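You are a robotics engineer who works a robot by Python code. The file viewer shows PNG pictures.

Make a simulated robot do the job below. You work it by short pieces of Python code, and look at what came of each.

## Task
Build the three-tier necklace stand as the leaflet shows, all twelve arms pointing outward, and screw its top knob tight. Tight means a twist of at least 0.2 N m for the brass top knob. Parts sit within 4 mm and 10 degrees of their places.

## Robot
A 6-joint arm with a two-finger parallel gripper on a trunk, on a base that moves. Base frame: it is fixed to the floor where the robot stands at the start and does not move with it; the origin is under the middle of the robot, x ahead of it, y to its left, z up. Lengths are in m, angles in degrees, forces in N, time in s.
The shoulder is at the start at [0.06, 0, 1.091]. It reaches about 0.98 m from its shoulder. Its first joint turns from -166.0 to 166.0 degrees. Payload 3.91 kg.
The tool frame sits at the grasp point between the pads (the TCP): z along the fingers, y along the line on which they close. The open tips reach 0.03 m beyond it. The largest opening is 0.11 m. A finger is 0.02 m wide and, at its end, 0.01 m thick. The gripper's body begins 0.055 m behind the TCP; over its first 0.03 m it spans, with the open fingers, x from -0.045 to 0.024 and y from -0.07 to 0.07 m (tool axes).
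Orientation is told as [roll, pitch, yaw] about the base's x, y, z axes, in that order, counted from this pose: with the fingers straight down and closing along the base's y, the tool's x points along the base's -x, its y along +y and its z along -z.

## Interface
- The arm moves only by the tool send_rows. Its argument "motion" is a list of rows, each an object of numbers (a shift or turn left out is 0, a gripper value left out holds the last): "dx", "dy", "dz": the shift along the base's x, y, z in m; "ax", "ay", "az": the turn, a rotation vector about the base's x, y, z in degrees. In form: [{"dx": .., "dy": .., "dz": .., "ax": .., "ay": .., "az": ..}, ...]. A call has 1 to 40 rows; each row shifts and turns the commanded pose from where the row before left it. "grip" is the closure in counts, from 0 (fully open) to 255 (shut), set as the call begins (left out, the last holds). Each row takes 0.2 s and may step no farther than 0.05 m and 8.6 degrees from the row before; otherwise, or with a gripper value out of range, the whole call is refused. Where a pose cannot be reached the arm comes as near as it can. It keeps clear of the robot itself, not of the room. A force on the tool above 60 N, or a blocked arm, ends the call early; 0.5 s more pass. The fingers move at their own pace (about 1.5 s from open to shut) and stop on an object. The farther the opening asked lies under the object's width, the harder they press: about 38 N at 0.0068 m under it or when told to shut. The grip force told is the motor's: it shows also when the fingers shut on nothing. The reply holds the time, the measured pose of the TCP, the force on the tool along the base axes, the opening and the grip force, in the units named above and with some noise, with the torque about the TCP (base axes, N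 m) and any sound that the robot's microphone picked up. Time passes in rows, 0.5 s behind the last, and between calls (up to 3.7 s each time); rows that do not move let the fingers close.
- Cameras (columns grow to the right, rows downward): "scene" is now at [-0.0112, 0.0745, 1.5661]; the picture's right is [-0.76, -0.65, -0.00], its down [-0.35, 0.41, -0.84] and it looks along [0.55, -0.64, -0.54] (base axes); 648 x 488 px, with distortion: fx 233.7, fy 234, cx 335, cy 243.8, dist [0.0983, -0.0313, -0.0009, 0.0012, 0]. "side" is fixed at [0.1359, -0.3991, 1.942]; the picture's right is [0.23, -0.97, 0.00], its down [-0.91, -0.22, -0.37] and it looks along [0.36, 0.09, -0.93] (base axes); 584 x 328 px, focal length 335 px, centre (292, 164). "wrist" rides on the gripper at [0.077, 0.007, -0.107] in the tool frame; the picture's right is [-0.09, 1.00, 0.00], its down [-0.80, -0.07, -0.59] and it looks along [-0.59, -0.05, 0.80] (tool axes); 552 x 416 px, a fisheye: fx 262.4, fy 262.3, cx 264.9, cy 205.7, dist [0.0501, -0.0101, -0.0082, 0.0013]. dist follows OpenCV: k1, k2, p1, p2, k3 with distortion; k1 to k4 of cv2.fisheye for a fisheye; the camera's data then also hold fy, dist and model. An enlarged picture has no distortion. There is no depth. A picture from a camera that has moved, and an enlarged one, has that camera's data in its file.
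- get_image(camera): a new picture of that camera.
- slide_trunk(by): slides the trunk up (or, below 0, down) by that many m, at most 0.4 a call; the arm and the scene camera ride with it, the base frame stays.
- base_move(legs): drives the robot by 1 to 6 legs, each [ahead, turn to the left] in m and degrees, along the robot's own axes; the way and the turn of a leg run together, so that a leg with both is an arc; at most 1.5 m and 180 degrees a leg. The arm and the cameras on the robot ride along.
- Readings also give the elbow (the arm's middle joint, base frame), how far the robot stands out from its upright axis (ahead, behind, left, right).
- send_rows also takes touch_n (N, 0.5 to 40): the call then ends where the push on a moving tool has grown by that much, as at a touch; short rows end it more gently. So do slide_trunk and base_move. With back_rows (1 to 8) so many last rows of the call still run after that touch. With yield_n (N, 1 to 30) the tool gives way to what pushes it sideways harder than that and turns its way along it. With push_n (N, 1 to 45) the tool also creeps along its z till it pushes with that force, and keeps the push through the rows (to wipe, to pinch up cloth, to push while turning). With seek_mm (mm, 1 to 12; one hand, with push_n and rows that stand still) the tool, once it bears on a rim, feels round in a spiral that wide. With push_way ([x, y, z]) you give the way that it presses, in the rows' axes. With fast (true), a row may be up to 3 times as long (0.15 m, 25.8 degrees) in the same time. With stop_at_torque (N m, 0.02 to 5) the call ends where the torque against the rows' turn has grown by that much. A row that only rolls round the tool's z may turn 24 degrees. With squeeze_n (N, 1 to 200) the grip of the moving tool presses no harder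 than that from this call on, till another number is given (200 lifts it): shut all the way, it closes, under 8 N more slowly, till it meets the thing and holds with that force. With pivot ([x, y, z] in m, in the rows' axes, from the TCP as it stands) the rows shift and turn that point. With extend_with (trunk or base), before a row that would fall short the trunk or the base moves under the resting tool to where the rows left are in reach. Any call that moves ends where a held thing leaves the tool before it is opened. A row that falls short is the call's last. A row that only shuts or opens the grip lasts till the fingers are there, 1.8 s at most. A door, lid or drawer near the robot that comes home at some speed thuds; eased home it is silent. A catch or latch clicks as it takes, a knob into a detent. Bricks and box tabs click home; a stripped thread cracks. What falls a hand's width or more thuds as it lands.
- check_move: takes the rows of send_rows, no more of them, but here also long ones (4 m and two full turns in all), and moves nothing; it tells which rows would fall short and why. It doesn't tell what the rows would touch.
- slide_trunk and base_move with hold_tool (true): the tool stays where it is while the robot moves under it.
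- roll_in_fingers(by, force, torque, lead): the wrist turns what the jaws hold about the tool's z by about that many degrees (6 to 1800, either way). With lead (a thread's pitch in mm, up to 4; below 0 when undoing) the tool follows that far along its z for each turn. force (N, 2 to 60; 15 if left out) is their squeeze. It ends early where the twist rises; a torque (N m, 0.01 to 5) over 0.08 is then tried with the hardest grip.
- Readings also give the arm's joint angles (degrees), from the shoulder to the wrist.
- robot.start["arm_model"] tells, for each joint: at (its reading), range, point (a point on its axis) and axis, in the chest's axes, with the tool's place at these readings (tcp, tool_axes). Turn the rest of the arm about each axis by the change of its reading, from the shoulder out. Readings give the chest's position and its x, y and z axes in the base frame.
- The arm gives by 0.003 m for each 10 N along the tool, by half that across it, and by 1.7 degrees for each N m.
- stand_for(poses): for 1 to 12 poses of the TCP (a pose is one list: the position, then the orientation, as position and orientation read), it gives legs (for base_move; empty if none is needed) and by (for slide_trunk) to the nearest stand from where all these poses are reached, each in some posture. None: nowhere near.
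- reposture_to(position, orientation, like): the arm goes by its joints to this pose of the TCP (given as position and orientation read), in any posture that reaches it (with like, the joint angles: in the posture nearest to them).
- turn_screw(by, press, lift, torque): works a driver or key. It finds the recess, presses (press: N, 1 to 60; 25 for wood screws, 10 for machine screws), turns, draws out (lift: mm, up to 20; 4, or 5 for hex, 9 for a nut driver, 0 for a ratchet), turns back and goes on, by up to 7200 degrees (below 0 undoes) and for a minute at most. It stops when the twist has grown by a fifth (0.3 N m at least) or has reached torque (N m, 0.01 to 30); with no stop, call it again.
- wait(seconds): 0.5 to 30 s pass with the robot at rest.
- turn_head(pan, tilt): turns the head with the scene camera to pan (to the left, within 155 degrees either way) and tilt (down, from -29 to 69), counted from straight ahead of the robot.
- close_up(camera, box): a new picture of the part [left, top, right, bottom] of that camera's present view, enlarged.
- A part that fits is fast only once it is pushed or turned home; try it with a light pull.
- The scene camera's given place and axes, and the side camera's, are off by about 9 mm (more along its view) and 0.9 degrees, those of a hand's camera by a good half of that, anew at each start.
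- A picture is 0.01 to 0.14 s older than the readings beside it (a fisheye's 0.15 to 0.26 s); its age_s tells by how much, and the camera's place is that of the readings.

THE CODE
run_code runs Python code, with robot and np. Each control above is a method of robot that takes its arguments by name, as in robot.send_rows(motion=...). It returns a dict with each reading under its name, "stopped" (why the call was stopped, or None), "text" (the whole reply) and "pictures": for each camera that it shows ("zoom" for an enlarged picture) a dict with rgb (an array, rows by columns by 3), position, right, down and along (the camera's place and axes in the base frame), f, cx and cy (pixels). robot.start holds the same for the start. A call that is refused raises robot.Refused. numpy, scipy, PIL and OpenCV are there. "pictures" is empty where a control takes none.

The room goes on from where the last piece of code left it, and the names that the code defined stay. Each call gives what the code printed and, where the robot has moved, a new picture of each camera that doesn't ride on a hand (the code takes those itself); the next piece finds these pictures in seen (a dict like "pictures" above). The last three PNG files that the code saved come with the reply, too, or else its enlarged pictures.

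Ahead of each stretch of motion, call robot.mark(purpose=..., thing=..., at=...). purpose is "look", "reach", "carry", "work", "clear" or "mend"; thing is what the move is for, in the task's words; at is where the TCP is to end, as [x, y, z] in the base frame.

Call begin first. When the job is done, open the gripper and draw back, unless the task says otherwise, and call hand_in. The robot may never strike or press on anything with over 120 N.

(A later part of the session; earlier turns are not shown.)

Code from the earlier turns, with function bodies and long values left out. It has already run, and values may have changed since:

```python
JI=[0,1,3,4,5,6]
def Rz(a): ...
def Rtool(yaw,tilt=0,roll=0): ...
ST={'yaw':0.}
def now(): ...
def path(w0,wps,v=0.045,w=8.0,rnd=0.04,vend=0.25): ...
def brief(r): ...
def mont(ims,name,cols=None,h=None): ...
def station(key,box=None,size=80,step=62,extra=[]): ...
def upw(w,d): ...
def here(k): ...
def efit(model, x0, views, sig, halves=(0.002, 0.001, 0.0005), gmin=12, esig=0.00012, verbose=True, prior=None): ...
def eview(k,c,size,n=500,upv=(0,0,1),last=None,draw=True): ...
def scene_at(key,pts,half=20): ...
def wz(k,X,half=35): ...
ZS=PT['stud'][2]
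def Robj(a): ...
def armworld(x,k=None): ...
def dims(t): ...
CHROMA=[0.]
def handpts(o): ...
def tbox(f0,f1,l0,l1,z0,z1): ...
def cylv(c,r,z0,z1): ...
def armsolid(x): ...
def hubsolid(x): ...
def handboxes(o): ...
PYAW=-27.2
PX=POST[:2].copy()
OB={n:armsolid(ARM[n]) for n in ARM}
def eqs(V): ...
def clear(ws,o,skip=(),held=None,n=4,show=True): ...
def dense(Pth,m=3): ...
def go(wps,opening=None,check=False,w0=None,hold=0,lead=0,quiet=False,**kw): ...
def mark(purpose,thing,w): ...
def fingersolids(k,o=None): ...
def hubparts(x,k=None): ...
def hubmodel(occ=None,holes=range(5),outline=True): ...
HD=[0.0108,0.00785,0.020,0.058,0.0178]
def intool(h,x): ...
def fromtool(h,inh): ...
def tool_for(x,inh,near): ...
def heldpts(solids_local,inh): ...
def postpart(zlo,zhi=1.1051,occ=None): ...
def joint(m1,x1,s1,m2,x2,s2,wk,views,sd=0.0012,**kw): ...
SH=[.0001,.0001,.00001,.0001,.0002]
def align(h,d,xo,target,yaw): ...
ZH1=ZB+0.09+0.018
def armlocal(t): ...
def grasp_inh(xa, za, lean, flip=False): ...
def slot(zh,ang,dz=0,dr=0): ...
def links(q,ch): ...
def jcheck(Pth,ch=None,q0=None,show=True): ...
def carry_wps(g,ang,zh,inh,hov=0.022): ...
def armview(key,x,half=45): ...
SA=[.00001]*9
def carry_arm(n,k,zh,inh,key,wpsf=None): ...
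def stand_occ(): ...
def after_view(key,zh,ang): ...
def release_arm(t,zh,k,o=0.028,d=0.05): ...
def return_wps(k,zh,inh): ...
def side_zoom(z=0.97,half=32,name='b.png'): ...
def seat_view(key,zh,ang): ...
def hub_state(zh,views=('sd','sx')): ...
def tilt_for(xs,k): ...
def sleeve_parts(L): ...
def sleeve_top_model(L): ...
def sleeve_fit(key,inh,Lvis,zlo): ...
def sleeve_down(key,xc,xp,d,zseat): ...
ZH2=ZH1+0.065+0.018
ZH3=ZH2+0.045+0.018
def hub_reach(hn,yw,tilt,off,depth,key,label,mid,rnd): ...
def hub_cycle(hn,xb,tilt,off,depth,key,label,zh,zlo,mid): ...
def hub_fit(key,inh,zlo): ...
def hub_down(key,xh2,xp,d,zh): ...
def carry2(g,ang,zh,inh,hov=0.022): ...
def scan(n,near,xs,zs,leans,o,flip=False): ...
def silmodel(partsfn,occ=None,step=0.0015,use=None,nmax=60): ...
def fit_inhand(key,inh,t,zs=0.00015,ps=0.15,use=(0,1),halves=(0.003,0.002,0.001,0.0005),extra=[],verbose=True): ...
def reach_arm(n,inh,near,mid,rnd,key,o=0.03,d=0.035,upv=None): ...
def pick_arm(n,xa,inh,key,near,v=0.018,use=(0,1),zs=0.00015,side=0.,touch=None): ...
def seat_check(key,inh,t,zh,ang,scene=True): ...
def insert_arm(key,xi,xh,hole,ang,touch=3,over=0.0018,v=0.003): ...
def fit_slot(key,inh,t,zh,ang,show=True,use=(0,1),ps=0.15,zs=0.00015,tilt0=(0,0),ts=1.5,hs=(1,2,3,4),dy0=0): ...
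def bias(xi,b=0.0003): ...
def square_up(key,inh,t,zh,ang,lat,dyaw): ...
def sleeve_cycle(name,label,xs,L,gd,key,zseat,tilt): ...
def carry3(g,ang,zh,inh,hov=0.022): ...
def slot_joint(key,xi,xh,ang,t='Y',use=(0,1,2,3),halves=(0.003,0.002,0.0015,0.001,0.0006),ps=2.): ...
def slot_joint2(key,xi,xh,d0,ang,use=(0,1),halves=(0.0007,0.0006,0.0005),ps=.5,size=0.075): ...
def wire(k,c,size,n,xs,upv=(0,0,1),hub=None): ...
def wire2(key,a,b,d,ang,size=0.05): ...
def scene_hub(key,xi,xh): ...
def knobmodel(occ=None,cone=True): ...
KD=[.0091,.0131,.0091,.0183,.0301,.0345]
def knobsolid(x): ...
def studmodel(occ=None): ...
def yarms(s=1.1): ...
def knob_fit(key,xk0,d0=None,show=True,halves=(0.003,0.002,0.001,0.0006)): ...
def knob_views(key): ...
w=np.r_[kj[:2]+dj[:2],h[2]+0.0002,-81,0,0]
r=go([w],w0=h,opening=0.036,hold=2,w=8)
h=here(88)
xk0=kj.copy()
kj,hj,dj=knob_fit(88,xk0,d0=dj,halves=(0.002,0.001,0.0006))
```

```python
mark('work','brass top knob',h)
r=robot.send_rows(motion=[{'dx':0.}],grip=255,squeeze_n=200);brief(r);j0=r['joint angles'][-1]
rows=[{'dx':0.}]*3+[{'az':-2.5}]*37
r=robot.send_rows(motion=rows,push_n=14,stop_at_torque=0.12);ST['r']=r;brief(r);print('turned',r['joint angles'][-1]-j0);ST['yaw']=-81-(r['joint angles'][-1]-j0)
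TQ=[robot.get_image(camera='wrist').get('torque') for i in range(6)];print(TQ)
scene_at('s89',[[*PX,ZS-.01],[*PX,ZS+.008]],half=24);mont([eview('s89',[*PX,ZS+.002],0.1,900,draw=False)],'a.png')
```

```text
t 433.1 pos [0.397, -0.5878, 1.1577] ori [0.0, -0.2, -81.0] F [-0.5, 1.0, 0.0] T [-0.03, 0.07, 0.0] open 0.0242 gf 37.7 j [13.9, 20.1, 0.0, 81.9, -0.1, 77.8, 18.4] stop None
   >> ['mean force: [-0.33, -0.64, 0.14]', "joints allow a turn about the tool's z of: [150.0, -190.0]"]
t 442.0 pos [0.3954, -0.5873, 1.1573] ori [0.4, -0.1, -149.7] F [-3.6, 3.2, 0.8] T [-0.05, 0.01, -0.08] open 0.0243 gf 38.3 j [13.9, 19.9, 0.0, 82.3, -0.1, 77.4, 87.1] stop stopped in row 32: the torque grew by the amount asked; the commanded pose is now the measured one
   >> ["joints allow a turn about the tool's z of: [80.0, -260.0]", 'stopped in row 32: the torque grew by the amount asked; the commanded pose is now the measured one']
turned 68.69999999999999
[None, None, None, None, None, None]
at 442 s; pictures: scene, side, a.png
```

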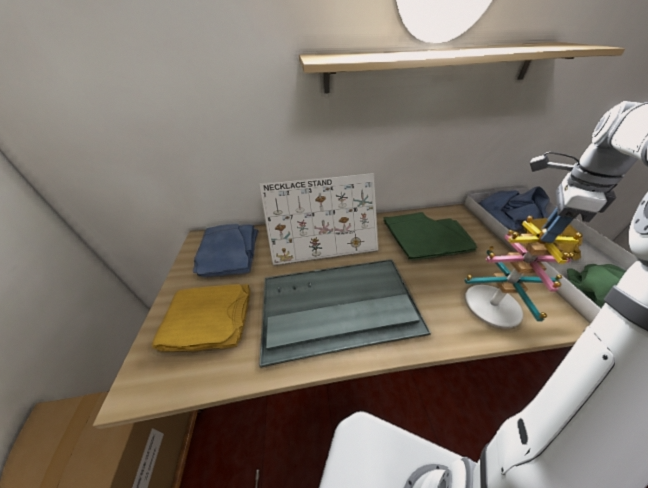

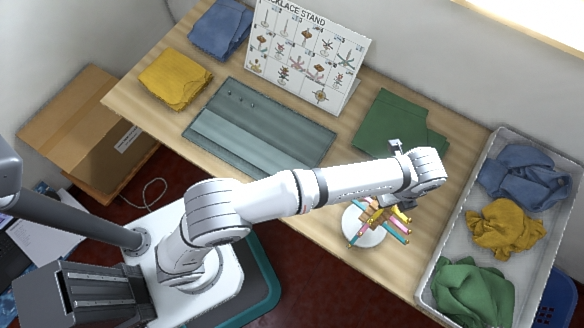

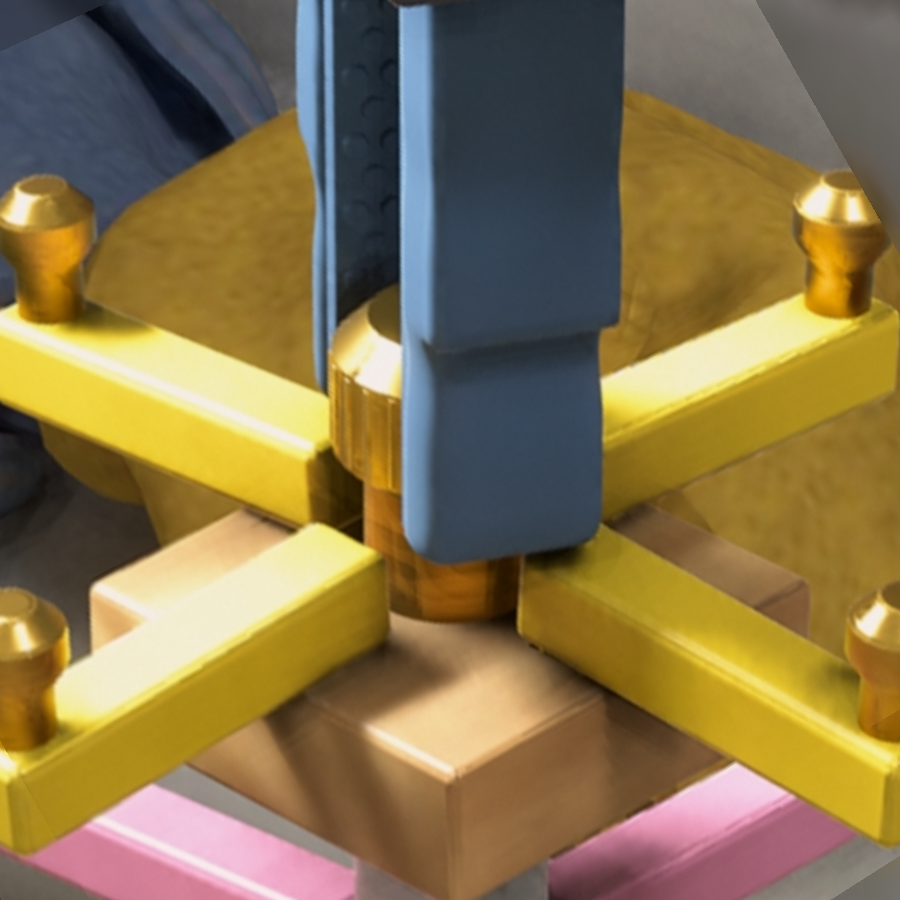

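```python
scene_at('s89',[[*PX,ZH1],[*PX,ZH2],[*PX,ZS-.01]]+[slot(z_,PYAW+90*kk,0.01,dr)[:3] for z_,dr in ((ZH1,.075),(ZH2,.05)) for kk in (0,1,2)],half=24)
v=station(89);v['o']=ST['r']['opening'];wz(89,[*PX,ZH3],65)
for kk in range(4): wz(89,np.r_[PX,ZH3-.005]+Rz(PYAW+45+90*kk)@[.03,0,0],32)
def tiers(sk,FS=[]):
    CHROMA[0]=0.7;so=[V.mean(0)+(V-V.mean(0))*1.1 for V in stand_occ()];KS=knobsolid(np.r_[PX,ZH3,0,0,KD]);im=[];out=[]
    for nm,zh in (('hub3',ZH3),('hub2',ZH2),('hub1',ZH1)):
        oc=[V.mean(0)+(V-V.mean(0))*1.12 for n_,Vs in OB.items() if (n_.startswith('on') or n_ in ('hub1','hub2','hub3','long','mid_on','short_on')) and n_!=nm for V in Vs]+KS+FS
        x=efit(hubmodel(lambda k:oc,holes=(0,)),np.r_[PX,zh,PYAW-1.5,0,0,HD],[sk],[.001,.001,.0003,3,.5,.5]+SH,halves=(0.003,0.002,0.001,0.0006),verbose=False)
        print(nm,x[:6],efit.last['M'][0][1].sum(),'sd yaw',efit.last['sd'][3]);im.append(eview(sk,x[:3],0.11,600));out.append(x)
    mont(im,'a.png');return out
T=tiers('s89',fingersolids(89))
```

```text
hub3 [  0.3966  -0.588    1.1101 -31.3725   0.1806   0.3816] 17 sd yaw 0.4001065405864866
hub2 [  0.3971  -0.588    1.047  -28.3639   0.0325   0.5425] 14 sd yaw 0.3003602927556941
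hub1 [  0.3974  -0.5878   0.964  -27.6886   0.1254   0.0816] 10 sd yaw 0.46224267486492926
at 442 s; pictures: a.png
```

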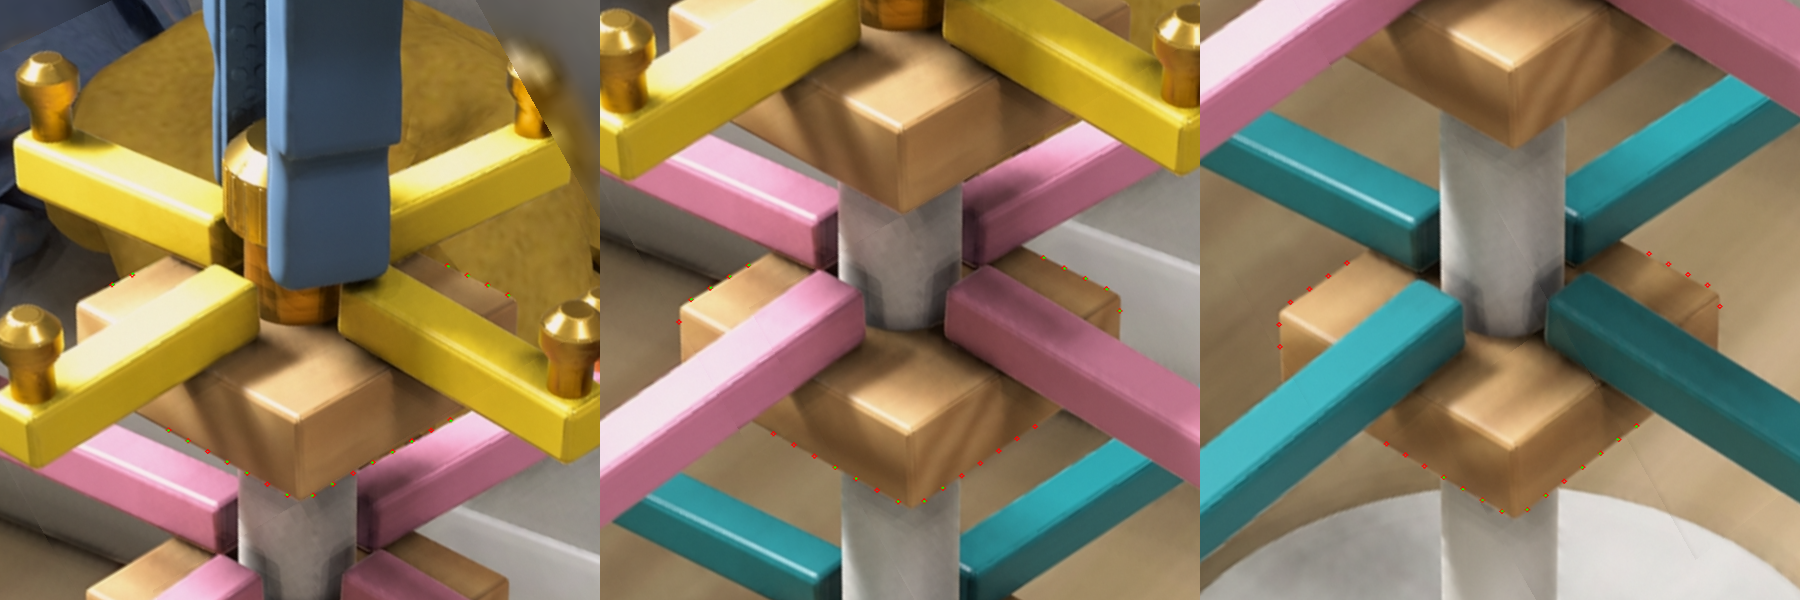

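```python
tq=[robot.wait(seconds=0.5) for i in range(3)];print([t['torque'] for t in tq],tq[-1]['mean force']);t0=np.mean([t['torque'][2] for t in tq]);j1=tq[-1]['joint angles'][-1]
mark('work','brass top knob',h)
rows=[{'dx':0.}]*3+[{'az':-0.6}]*25+[{'dx':0.}]*2
r=robot.send_rows(motion=rows,push_n=16,stop_at_torque=float(0.32-t0));ST['r']=r;brief(r);print('t0',t0,'turned',r['joint angles'][-1]-j1);ST['yaw']=-81-(r['joint angles'][-1]-j0)
scene_at('s90',[[*PX,ZH1],[*PX,ZH2],[*PX,ZS-.01]],half=24);v=station(90);v['o']=r['opening'];wz(90,[*PX,ZS+.01],55)
T=tiers('s90',fingersolids(90))
```

```text
[[0.05, 0.02, -0.04], [0.03, 0.01, -0.05], [0.01, 0.05, -0.03]] [-2.81, 1.53, 0.1]
t 452.1 pos [0.3954, -0.587, 1.157] ori [0.6, -0.3, -163.9] F [-0.9, 3.4, 16.8] T [0.21, 0.15, 0.15] open 0.0242 gf 37.6 j [13.8, 20.0, 0.0, 82.4, -0.4, 77.1, 101.5] stop None
   >> ['mean force: [-0.83, 1.52, 16.07]', "joints allow a turn about the tool's z of: [70.0, -270.0]"]
t0 -0.04 turned 14.5
hub3 [  0.3964  -0.5876   1.11   -31.43     0.1441   0.3256] 13 sd yaw 0.5294385446335466
hub2 [  0.3972  -0.5877   1.047  -28.5101   0.1037   0.4238] 13 sd yaw 0.41658077493570683
hub1 [  0.3973  -0.5875   0.964  -27.8357   0.2271   0.0098] 9 sd yaw 0.48636802973736887
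at 452 s; pictures: scene, side, a.png
```

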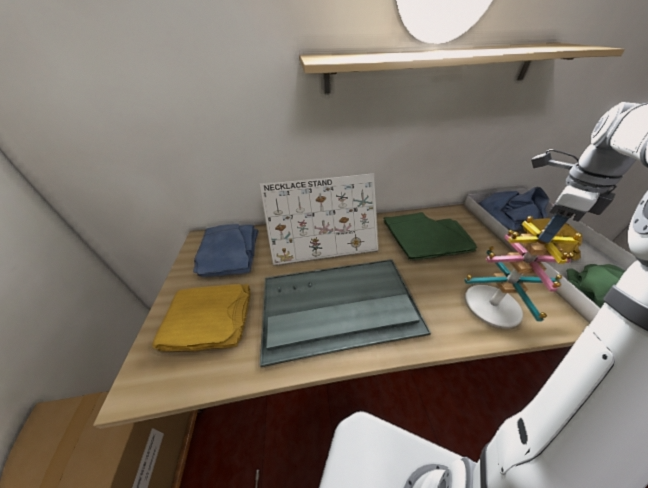

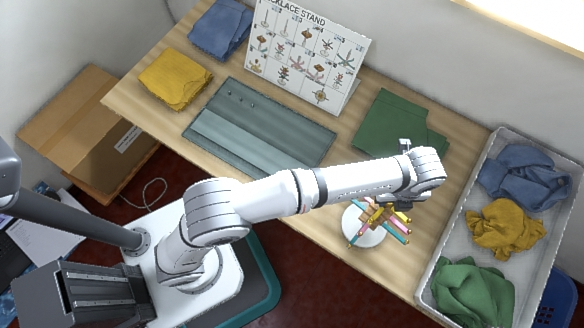

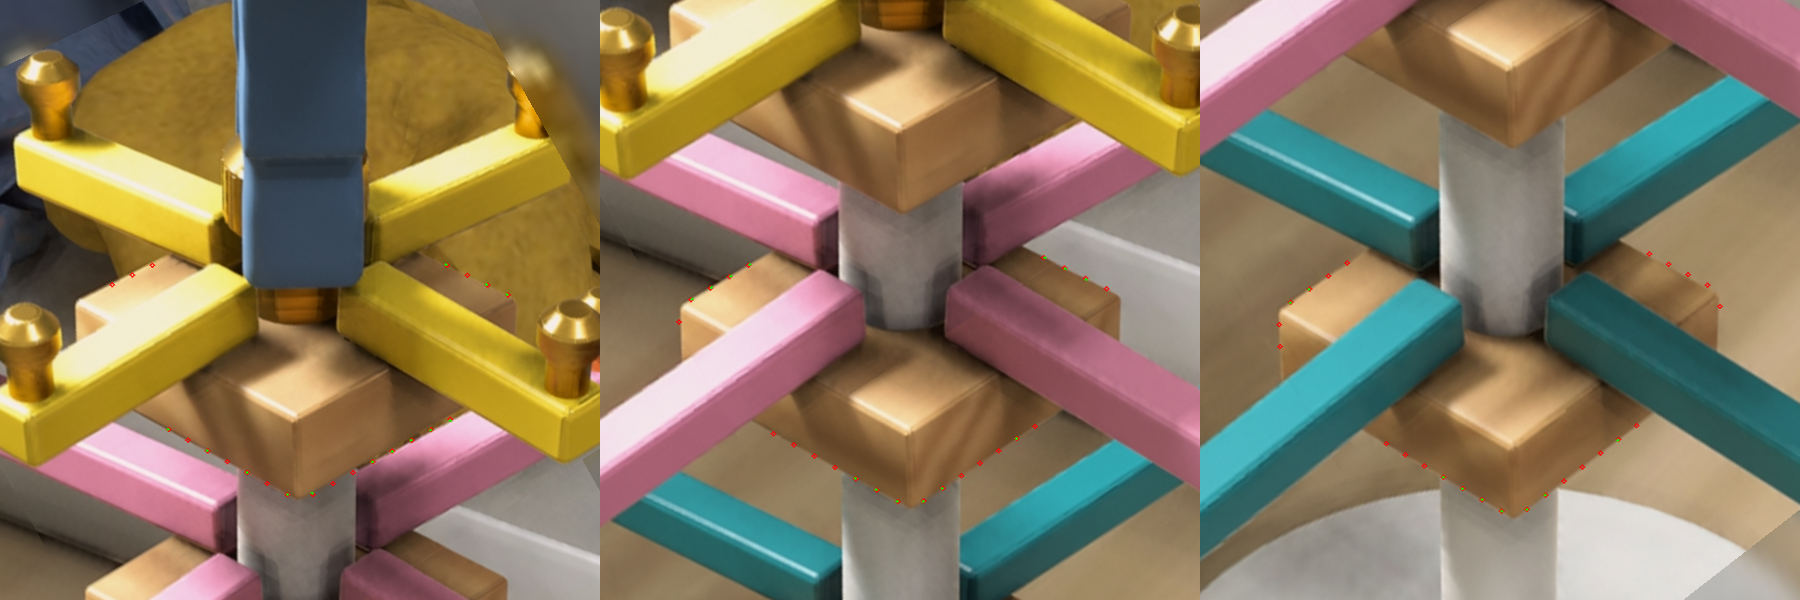

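```python
tq=[robot.wait(seconds=0.5) for i in range(2)];print([t['torque'] for t in tq],tq[-1]['mean force']);t0=np.mean([t['torque'][2] for t in tq]+[0.15]);j1=tq[-1]['joint angles'][-1]
rows=[{'az':-1.5}]*35+[{'dx':0.}]*2
r=robot.send_rows(motion=rows,push_n=16,stop_at_torque=float(0.34-t0));ST['r']=r;brief(r);print('t0',t0,'turned',r['joint angles'][-1]-j1);ST['yaw']=-81-(r['joint angles'][-1]-j0)
scene_at('s91',[[*PX,ZH1],[*PX,ZH2],[*PX,ZS-.01]],half=24);v=station(91);v['o']=r['opening'];wz(91,[*PX,ZS+.01],55)
T=tiers('s91',fingersolids(91))
im=[]
for kk in (89,90,91):
    hh=here(kk);R_=Rtool(*hh[3:]);im.append(eview(kk,hh[:3]+R_@[0,0,0.024],0.045,600,upv=-R_[:,0],draw=False))
mont(im,'b.png')
```

```text
[[0.17, 0.07, 0.13], [0.16, 0.11, 0.04]] [-0.89, 2.05, 16.27]
t 455.5 pos [0.3954, -0.5871, 1.1569] ori [0.4, -0.2, -169.8] F [-2.9, 3.2, 1.4] T [0.02, 0.02, -0.04] open 0.0242 gf 38.2 j [13.9, 19.9, 0.0, 82.4, -0.2, 77.3, 107.2] stop stopped in row 5: the torque grew by the amount asked; the commanded pose is now the measured one
   >> ["joints allow a turn about the tool's z of: [60.0, -280.0]", 'stopped in row 5: the torque grew by the amount asked; the commanded pose is now the measured one']
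t0 0.10666666666666667 turned 5.6000000000000085
hub3 [  0.3963  -0.588    1.1101 -31.9211   0.0741   0.4599] 14 sd yaw 0.46187850415374343
hub2 [  0.397   -0.5881   1.0469 -28.5876  -0.1944   0.5298] 16 sd yaw 0.27674688550695575
hub1 [  0.3973  -0.5876   0.964  -27.7402   0.3624  -0.0884] 8 sd yaw 0.5196324606180583
at 455 s; pictures: scene, side, a.png, b.png
```

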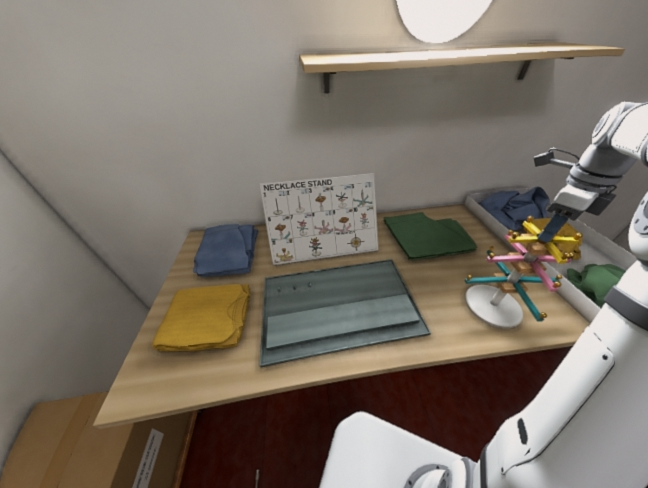

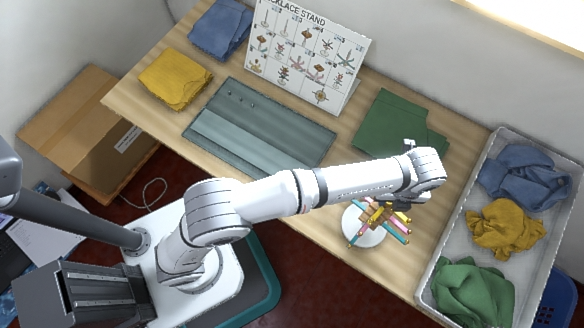

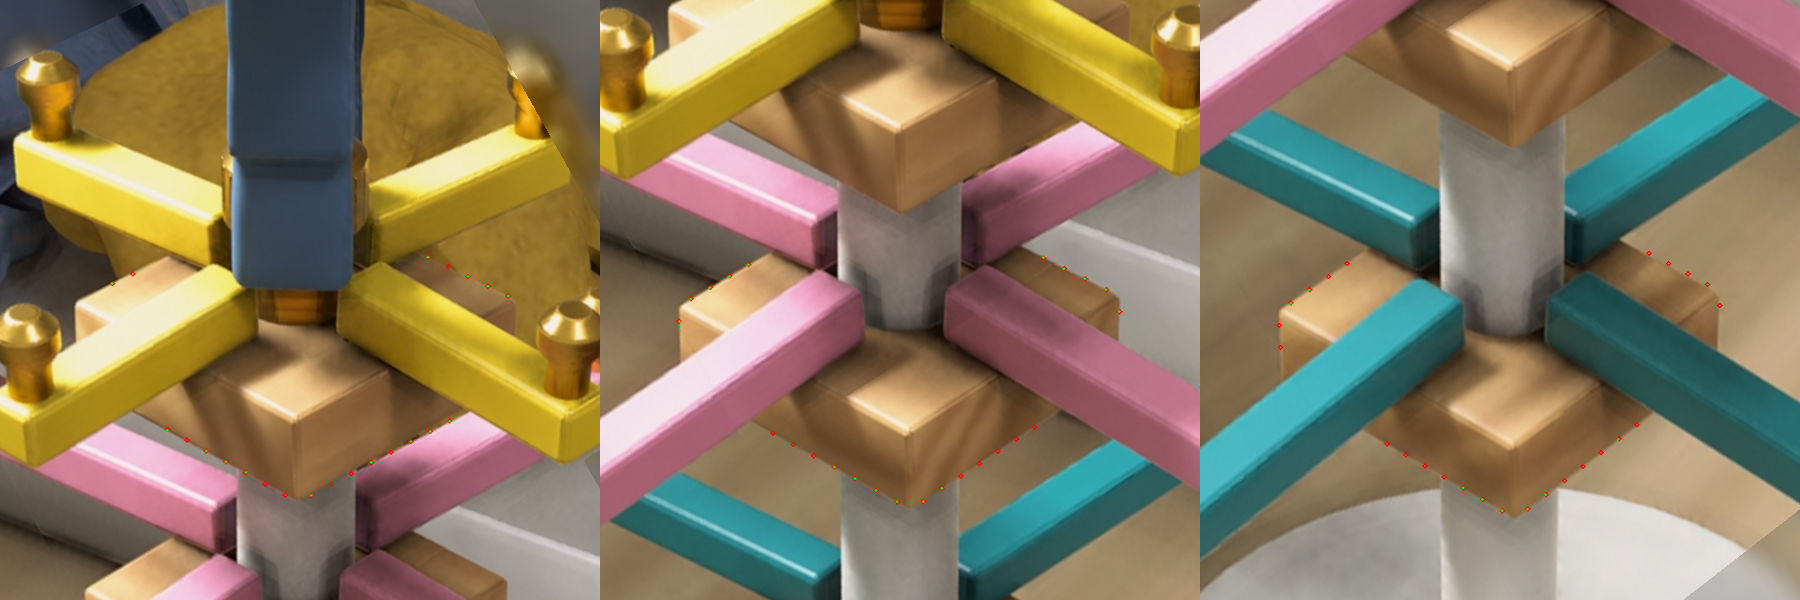

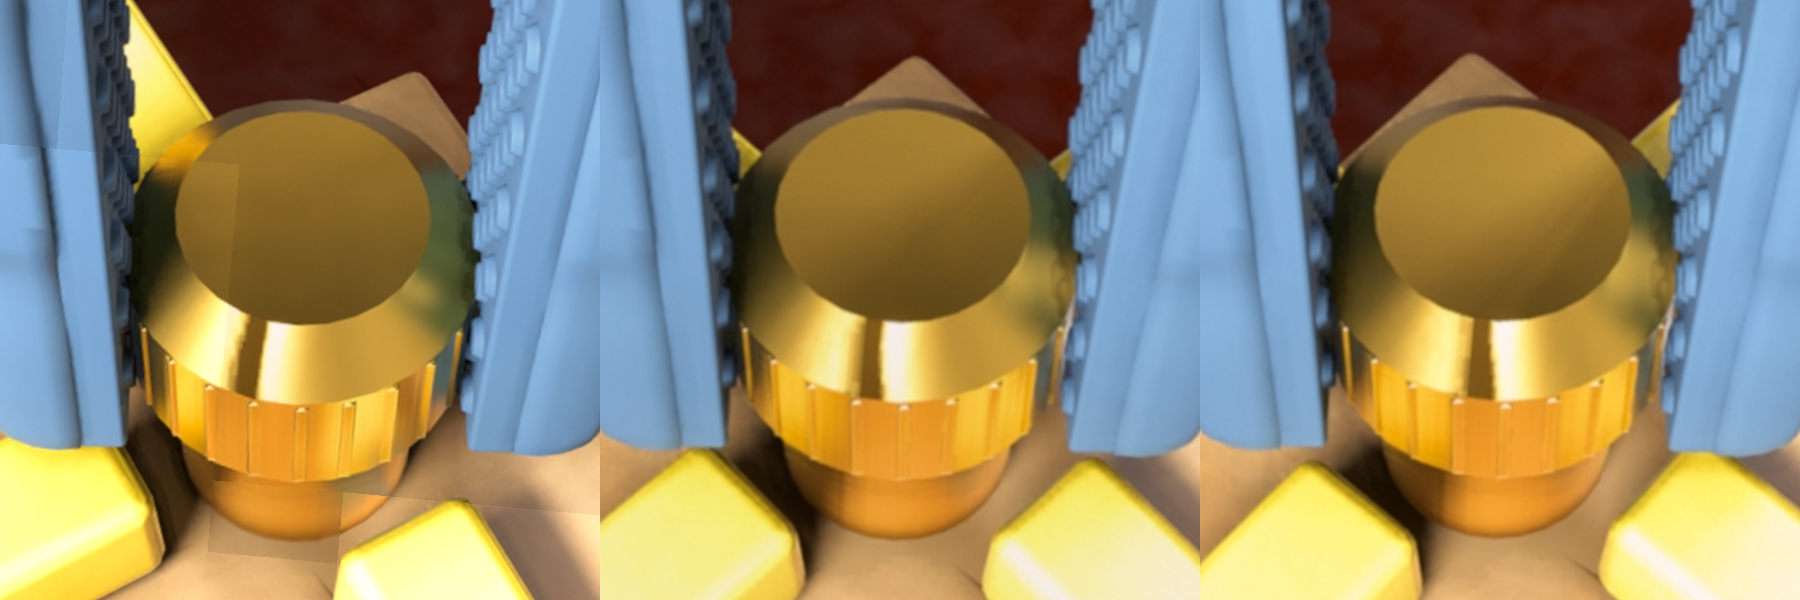

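```python
j1=ST['r']['joint angles'][-1]
rows=[{'dx':0.}]*3+[{'az':-1.0}]*20
r=robot.send_rows(motion=rows,push_n=17,stop_at_torque=0.42);ST['r']=r;brief(r);print('turned',r['joint angles'][-1]-j1);ST['yaw']=-81-(r['joint angles'][-1]-j0)
scene_at('s92',[[*PX,ZH1],[*PX,ZH2],[*PX,ZS-.01]],half=24);v=station(92);v['o']=r['opening'];wz(92,[*PX,ZS+.01],55)
T=tiers('s92',fingersolids(92))
im=[]
for kk in (91,92):
    hh=here(kk);R_=Rtool(*hh[3:]);im.append(eview(kk,hh[:3]+R_@[0,0,0.024],0.045,600,upv=-R_[:,0],draw=False))
mont(im,'b.png')
```

```text
t 461.1 pos [0.3949, -0.5865, 1.1559] ori [0.6, 0.0, 178.9] F [-2.1, 3.4, 0.3] T [0.1, 0.06, 0.0] open 0.0243 gf 38.4 j [13.9, 19.9, 0.0, 82.6, -0.3, 77.0, 118.6] stop stopped in row 16: the torque grew by the amount asked; the commanded pose is now the measured one
   >> ["joints allow a turn about the tool's z of: [50.0, -290.0]", 'stopped in row 16: the torque grew by the amount asked; the commanded pose is now the measured one']
turned 11.399999999999991
hub3 [  0.3963  -0.5879   1.1101 -31.1415  -0.1759   0.4092] 15 sd yaw 0.5401627335256359
hub2 [  0.3969  -0.5879   1.0469 -28.9479   0.069    0.4713] 14 sd yaw 0.3221421623242816
hub1 [  0.3971  -0.5877   0.964  -27.8932  -0.0394  -0.0519] 7 sd yaw 0.5141327725211136
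at 461 s; pictures: scene, side, a.png, b.png
```

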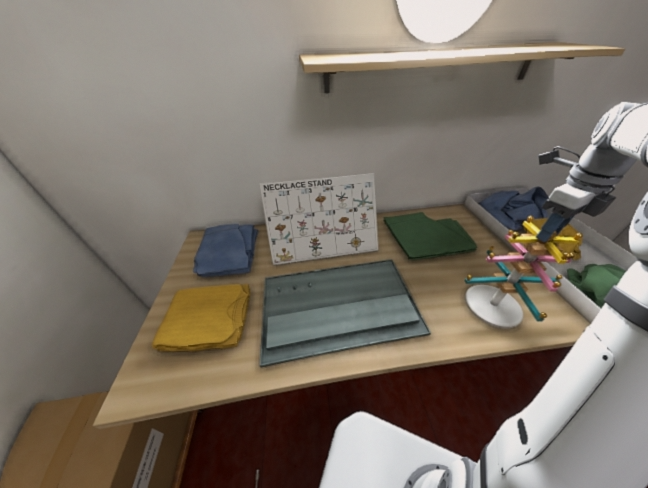

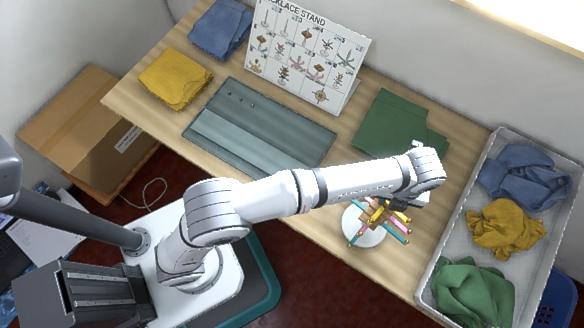

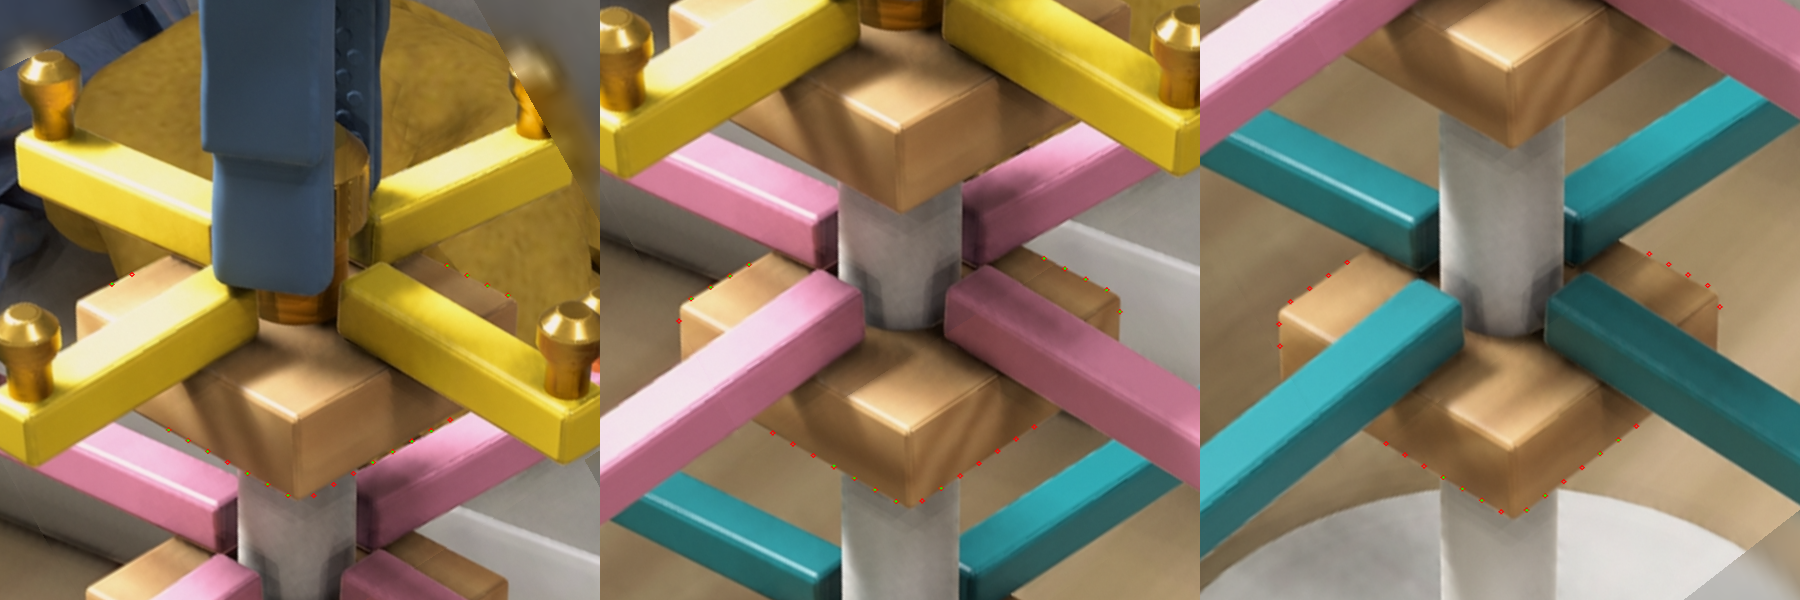

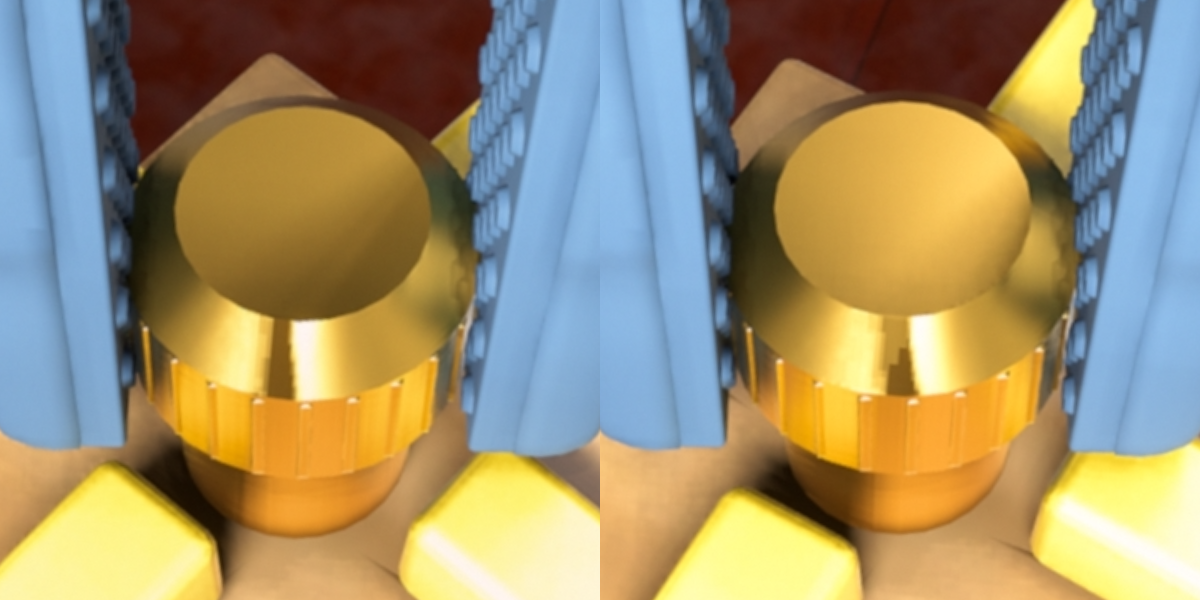

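```python
j1=ST['r']['joint angles'][-1];mark('work','brass top knob',here(92))
rows=[{'dx':0.}]*2+[{'az':0.8}]*7
r=robot.send_rows(motion=rows,push_n=12);ST['r']=r;brief(r);print('turned',r['joint angles'][-1]-j1);ST['yaw']=-81-(r['joint angles'][-1]-j0)
scene_at('s93',[[*PX,ZH1],[*PX,ZH2],[*PX,ZS-.01]],half=24);v=station(93);v['o']=r['opening'];wz(93,[*PX,ZS+.01],55)
T=tiers('s93',fingersolids(93))
im=[]
for kk in (92,93):
    hh=here(kk);R_=Rtool(*hh[3:]);im.append(eview(kk,hh[:3]+R_@[0,0,0.024],0.045,600,upv=-R_[:,0],draw=False))
mont(im,'b.png')
```

```text
t 463.2 pos [0.3951, -0.5866, 1.1554] ori [0.6, 0.3, -176.3] F [0.2, 2.6, 11.2] T [0.19, 0.01, -0.3] open 0.0242 gf 37.9 j [13.9, 20.0, 0.0, 82.6, 0.0, 76.9, 113.6] stop None
   >> ["joints allow a turn about the tool's z of: [60.0, -280.0]"]
turned -5.0
hub3 [  0.3963  -0.5876   1.11   -31.1855   0.0706   0.4319] 14 sd yaw 0.5964832114302685
hub2 [  0.397   -0.5878   1.0469 -28.7253  -0.0859   0.5333] 15 sd yaw 0.3033626067745367
hub1 [  0.3973  -0.5875   0.964  -27.8143   0.2621  -0.0428] 12 sd yaw 0.37517937340819274
at 463 s; pictures: scene, side, a.png, b.png
```

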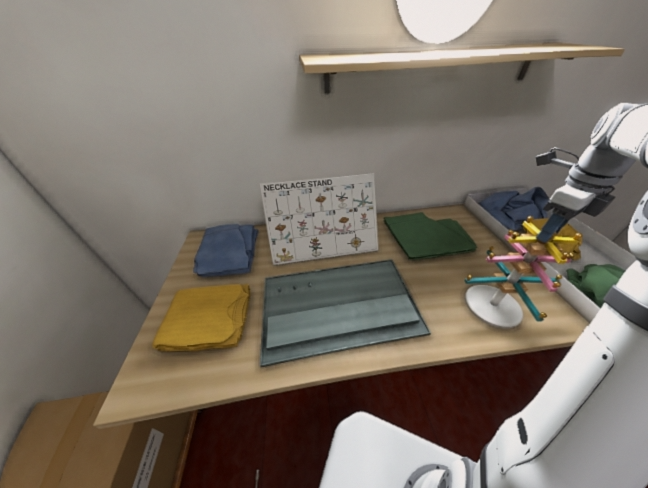

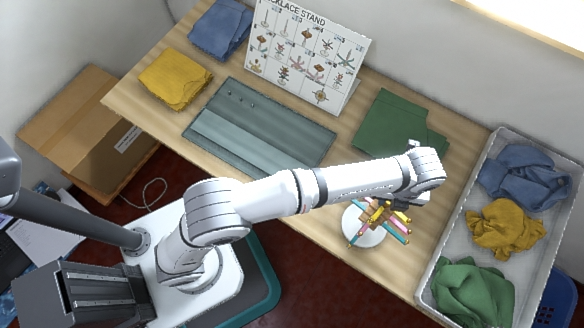

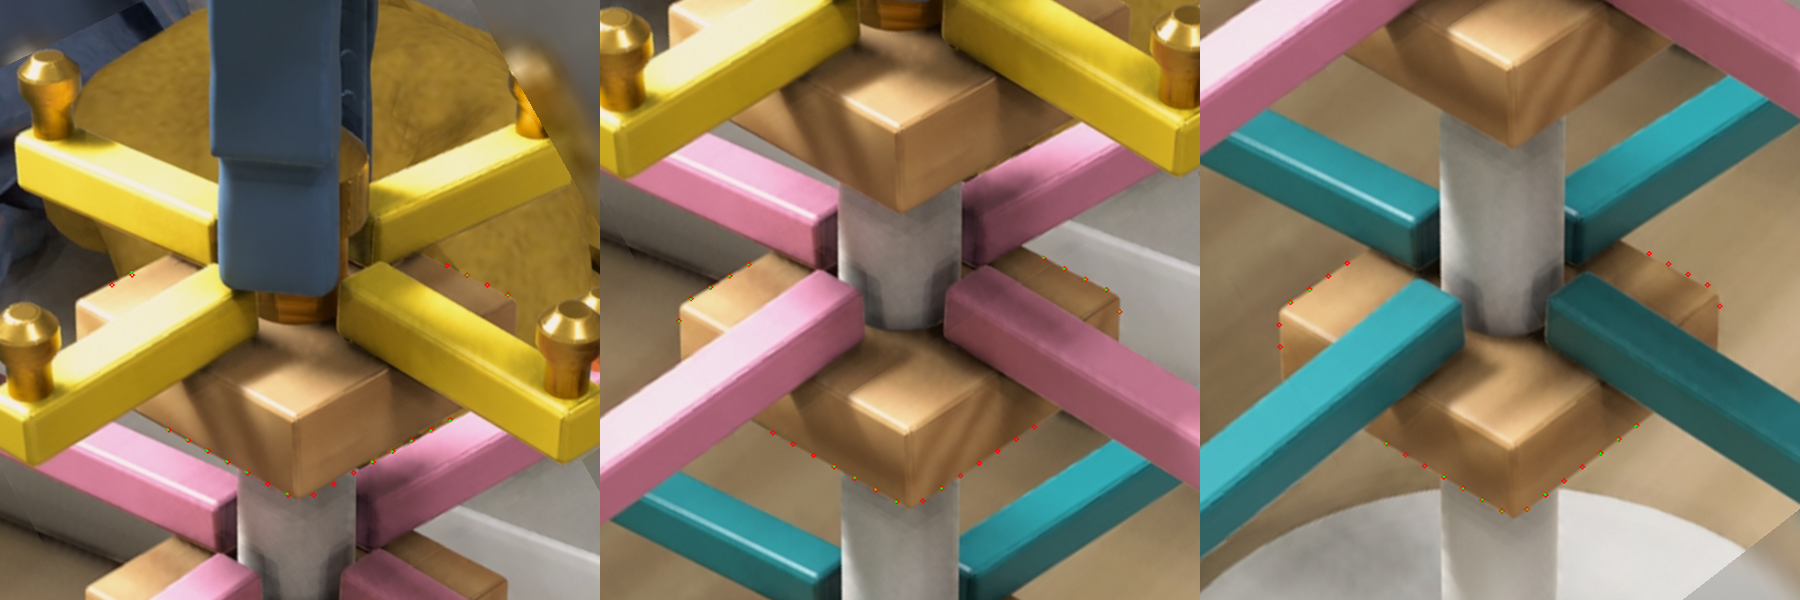

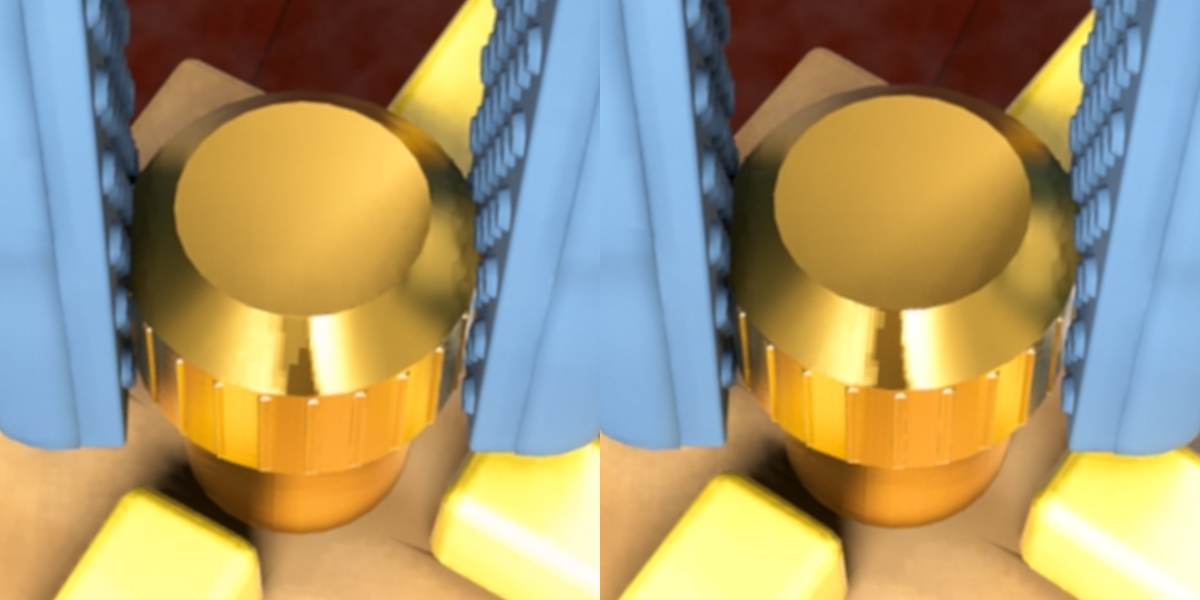

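```python
print(dims('T'),dims('P'),dims('Y'))
pts=[[*PX,z_] for z_ in (ZH1,ZH2,ZH3+.01)]+[slot(z_,PYAW+90*kk,0.012,dr)[:3] for z_,dr in ((ZH3,.04),(ZH2,.06),(ZH1,.08)) for kk in (0,1,2,3)]
scene_at('sA',pts,half=17)
def arm_fits(views,FS=[],tiers_=(('Y',ZH3,-31.3),),ref=PYAW):
    CHROMA[0]=0.8;res={}
    for t,zh,ya in tiers_:
        for kk in (0,1,-2,-1):
            me='on%s%d'%(t,kk)
            oc=[V.mean(0)+(V-V.mean(0))*1.12 for n_,Vs in OB.items() if (n_.startswith('on') or n_ in ('long','mid_on','short_on')) and n_!=me for V in Vs]+[V for n_ in ('hub1','hub2','hub3') if n_!={'T':'hub1','P':'hub2','Y':'hub3'}[t] for V in OB[n_]]+knobsolid(np.r_[PX,ZH3,0,0,KD])+FS
            x0=np.r_[slot(zh,ya+90*kk,0.0005),dims(t)];x0[4]=3.3
            try: x=efit(silmodel(armworld,lambda k:oc,step=0.0015,nmax=25,use=(0,2)),x0,views,[.0004,.0004,.0003,2,1,1]+SA,halves=(0.003,0.002,0.001,0.0006),verbose=False)
            except Exception as e: print(me,'no fit',e);continue
            Lh=x[6]/2-0.006;nom=slot(zh,ref+90*kk);c=x[:3]+Robj(x[3:6])@[Lh,0,0.006];cn=nom[:3]+Robj(nom[3:])@[Lh,0,0.006];e=Rz(ref+90*kk).T@(c-cn)*1e3
            print(me,'peg',np.round(Rz(ref+90*kk).T@(x[:3]-nom[:3])*1e3,1),'centre',np.round(e,1),'|%.1f|'%np.linalg.norm(e),'yaw %.1f pitch %.1f roll %.1f'%(x[3]-nom[3],x[4],x[5]),[int(m_[1].sum()) for m_ in efit.last['M']]);res[me]=(x,efit.last)
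    return res
res=arm_fits(['sA'],fingersolids(93))
mont([eview('sA',res[n_][0][:3]+Robj(res[n_][0][3:6])@[.025,0,.008],0.08,450,last=res[n_][1]) for n_ in res],'a.png')
```

```text
[0.106, 0.012, 0.012, 0.006, 0.0073, 0.015, 0.006, 0.0122, 0.006] [0.081, 0.012, 0.012, 0.006, 0.0073, 0.015, 0.006, 0.0122, 0.006] [0.056, 0.012, 0.012, 0.006, 0.0073, 0.015, 0.006, 0.0122, 0.006]
onY0 peg [ 0.2 -1.3  0.6] centre [ 0.4 -2.7 -0.7] |2.9| yaw -3.8 pitch 3.2 roll -0.2 [41]
onY1 peg [-0.2 -1.4  0.4] centre [ 0.1 -3.3 -1. ] |3.4| yaw -5.0 pitch 3.7 roll -0.2 [35]
onY-2 peg [ 0.4 -1.2  0.4] centre [ 0.8 -1.9 -1.4] |2.5| yaw -1.9 pitch 4.6 roll -0.3 [36]
onY-1 peg [ 0.1 -1.4  0.7] centre [ 0.4 -2.8 -0.7] |2.9| yaw -3.7 pitch 3.8 roll -0.7 [26]
at 463 s; pictures: a.png
```

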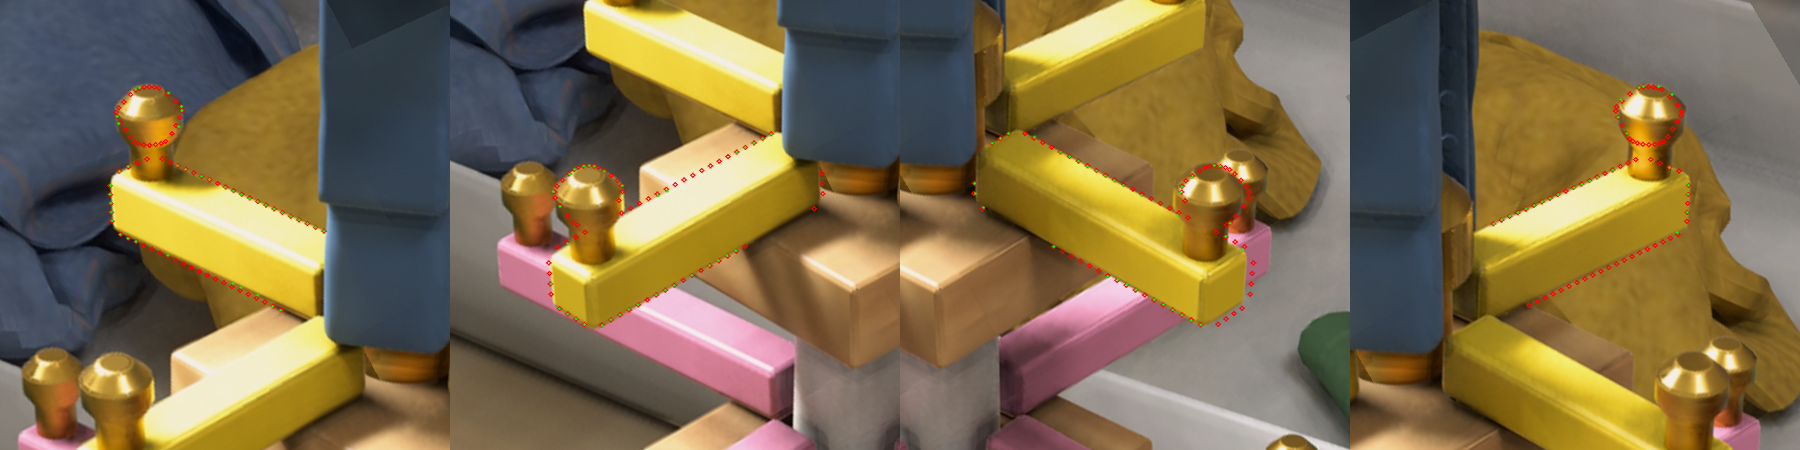

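```python
h=here(93);E=np.r_[0.50,-0.40,1.25,h[3]+20,0,0];mark('clear','brass top knob',E)
r=robot.send_rows(motion=[{'dz':0.0034,'az':-0.4}]);ST['r']=r;brief(r)
n0=now();wps=[upw(n0,0.085),E]
Pth=path(n0,wps,rnd=0.04);jcheck(Pth,q0=np.array(r['joint angles'])[JI]);clear(dense(Pth,2),0.05)
r=go(wps,w0=n0,opening=0.06,lead=2,rnd=0.04,v=0.03,hold=2)
side_zoom(1.03,36)
```

```text
t 463.5 pos [0.3952, -0.5866, 1.1555] ori [0.4, 0.2, -176.2] F [-2.3, 2.8, 3.5] T [0.1, -0.05, -0.02] open 0.0242 gf 37.9 j [14.0, 19.9, 0.0, 82.7, 0.0, 76.9, 113.6] stop None
   >> ["joints allow a turn about the tool's z of: [50.0, -280.0]"]
  n 10 jmin [ -9.   8.  73.   0.  77. 113.] jmax [ 14.  20.  85.   0.  89. 116.] maxstep [4. 3. 5. 0. 5. 1.] err 0.0000 forearm-post 0.175
  clear: f--onY1 2.9@0, f+-onY-1 3.3@0, f+-onY0 10.2@0, f--onY-2 10.3@0
t 468.6 pos [0.5021, -0.4001, 1.2457] ori [0.1, -0.5, -156.1] F [0.6, -0.3, 0.9] T [0.03, -0.02, 0.0] open 0.0604 gf 0.0 j [-9.2, 7.8, 0.0, 84.8, -0.5, 87.4, 116.6] stop None
   >> ['mean force: [0.41, 0.01, 0.16]', "joints allow a turn about the tool's z of: [50.0, -280.0]"]
   at [   0.5045   -0.4004    1.2466 -156.0129    0.3839    0.1406] err mm/deg [ 4.46 -0.38 -3.4   0.15  0.38  0.14]
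at 469 s; pictures: scene, side, b.png
```

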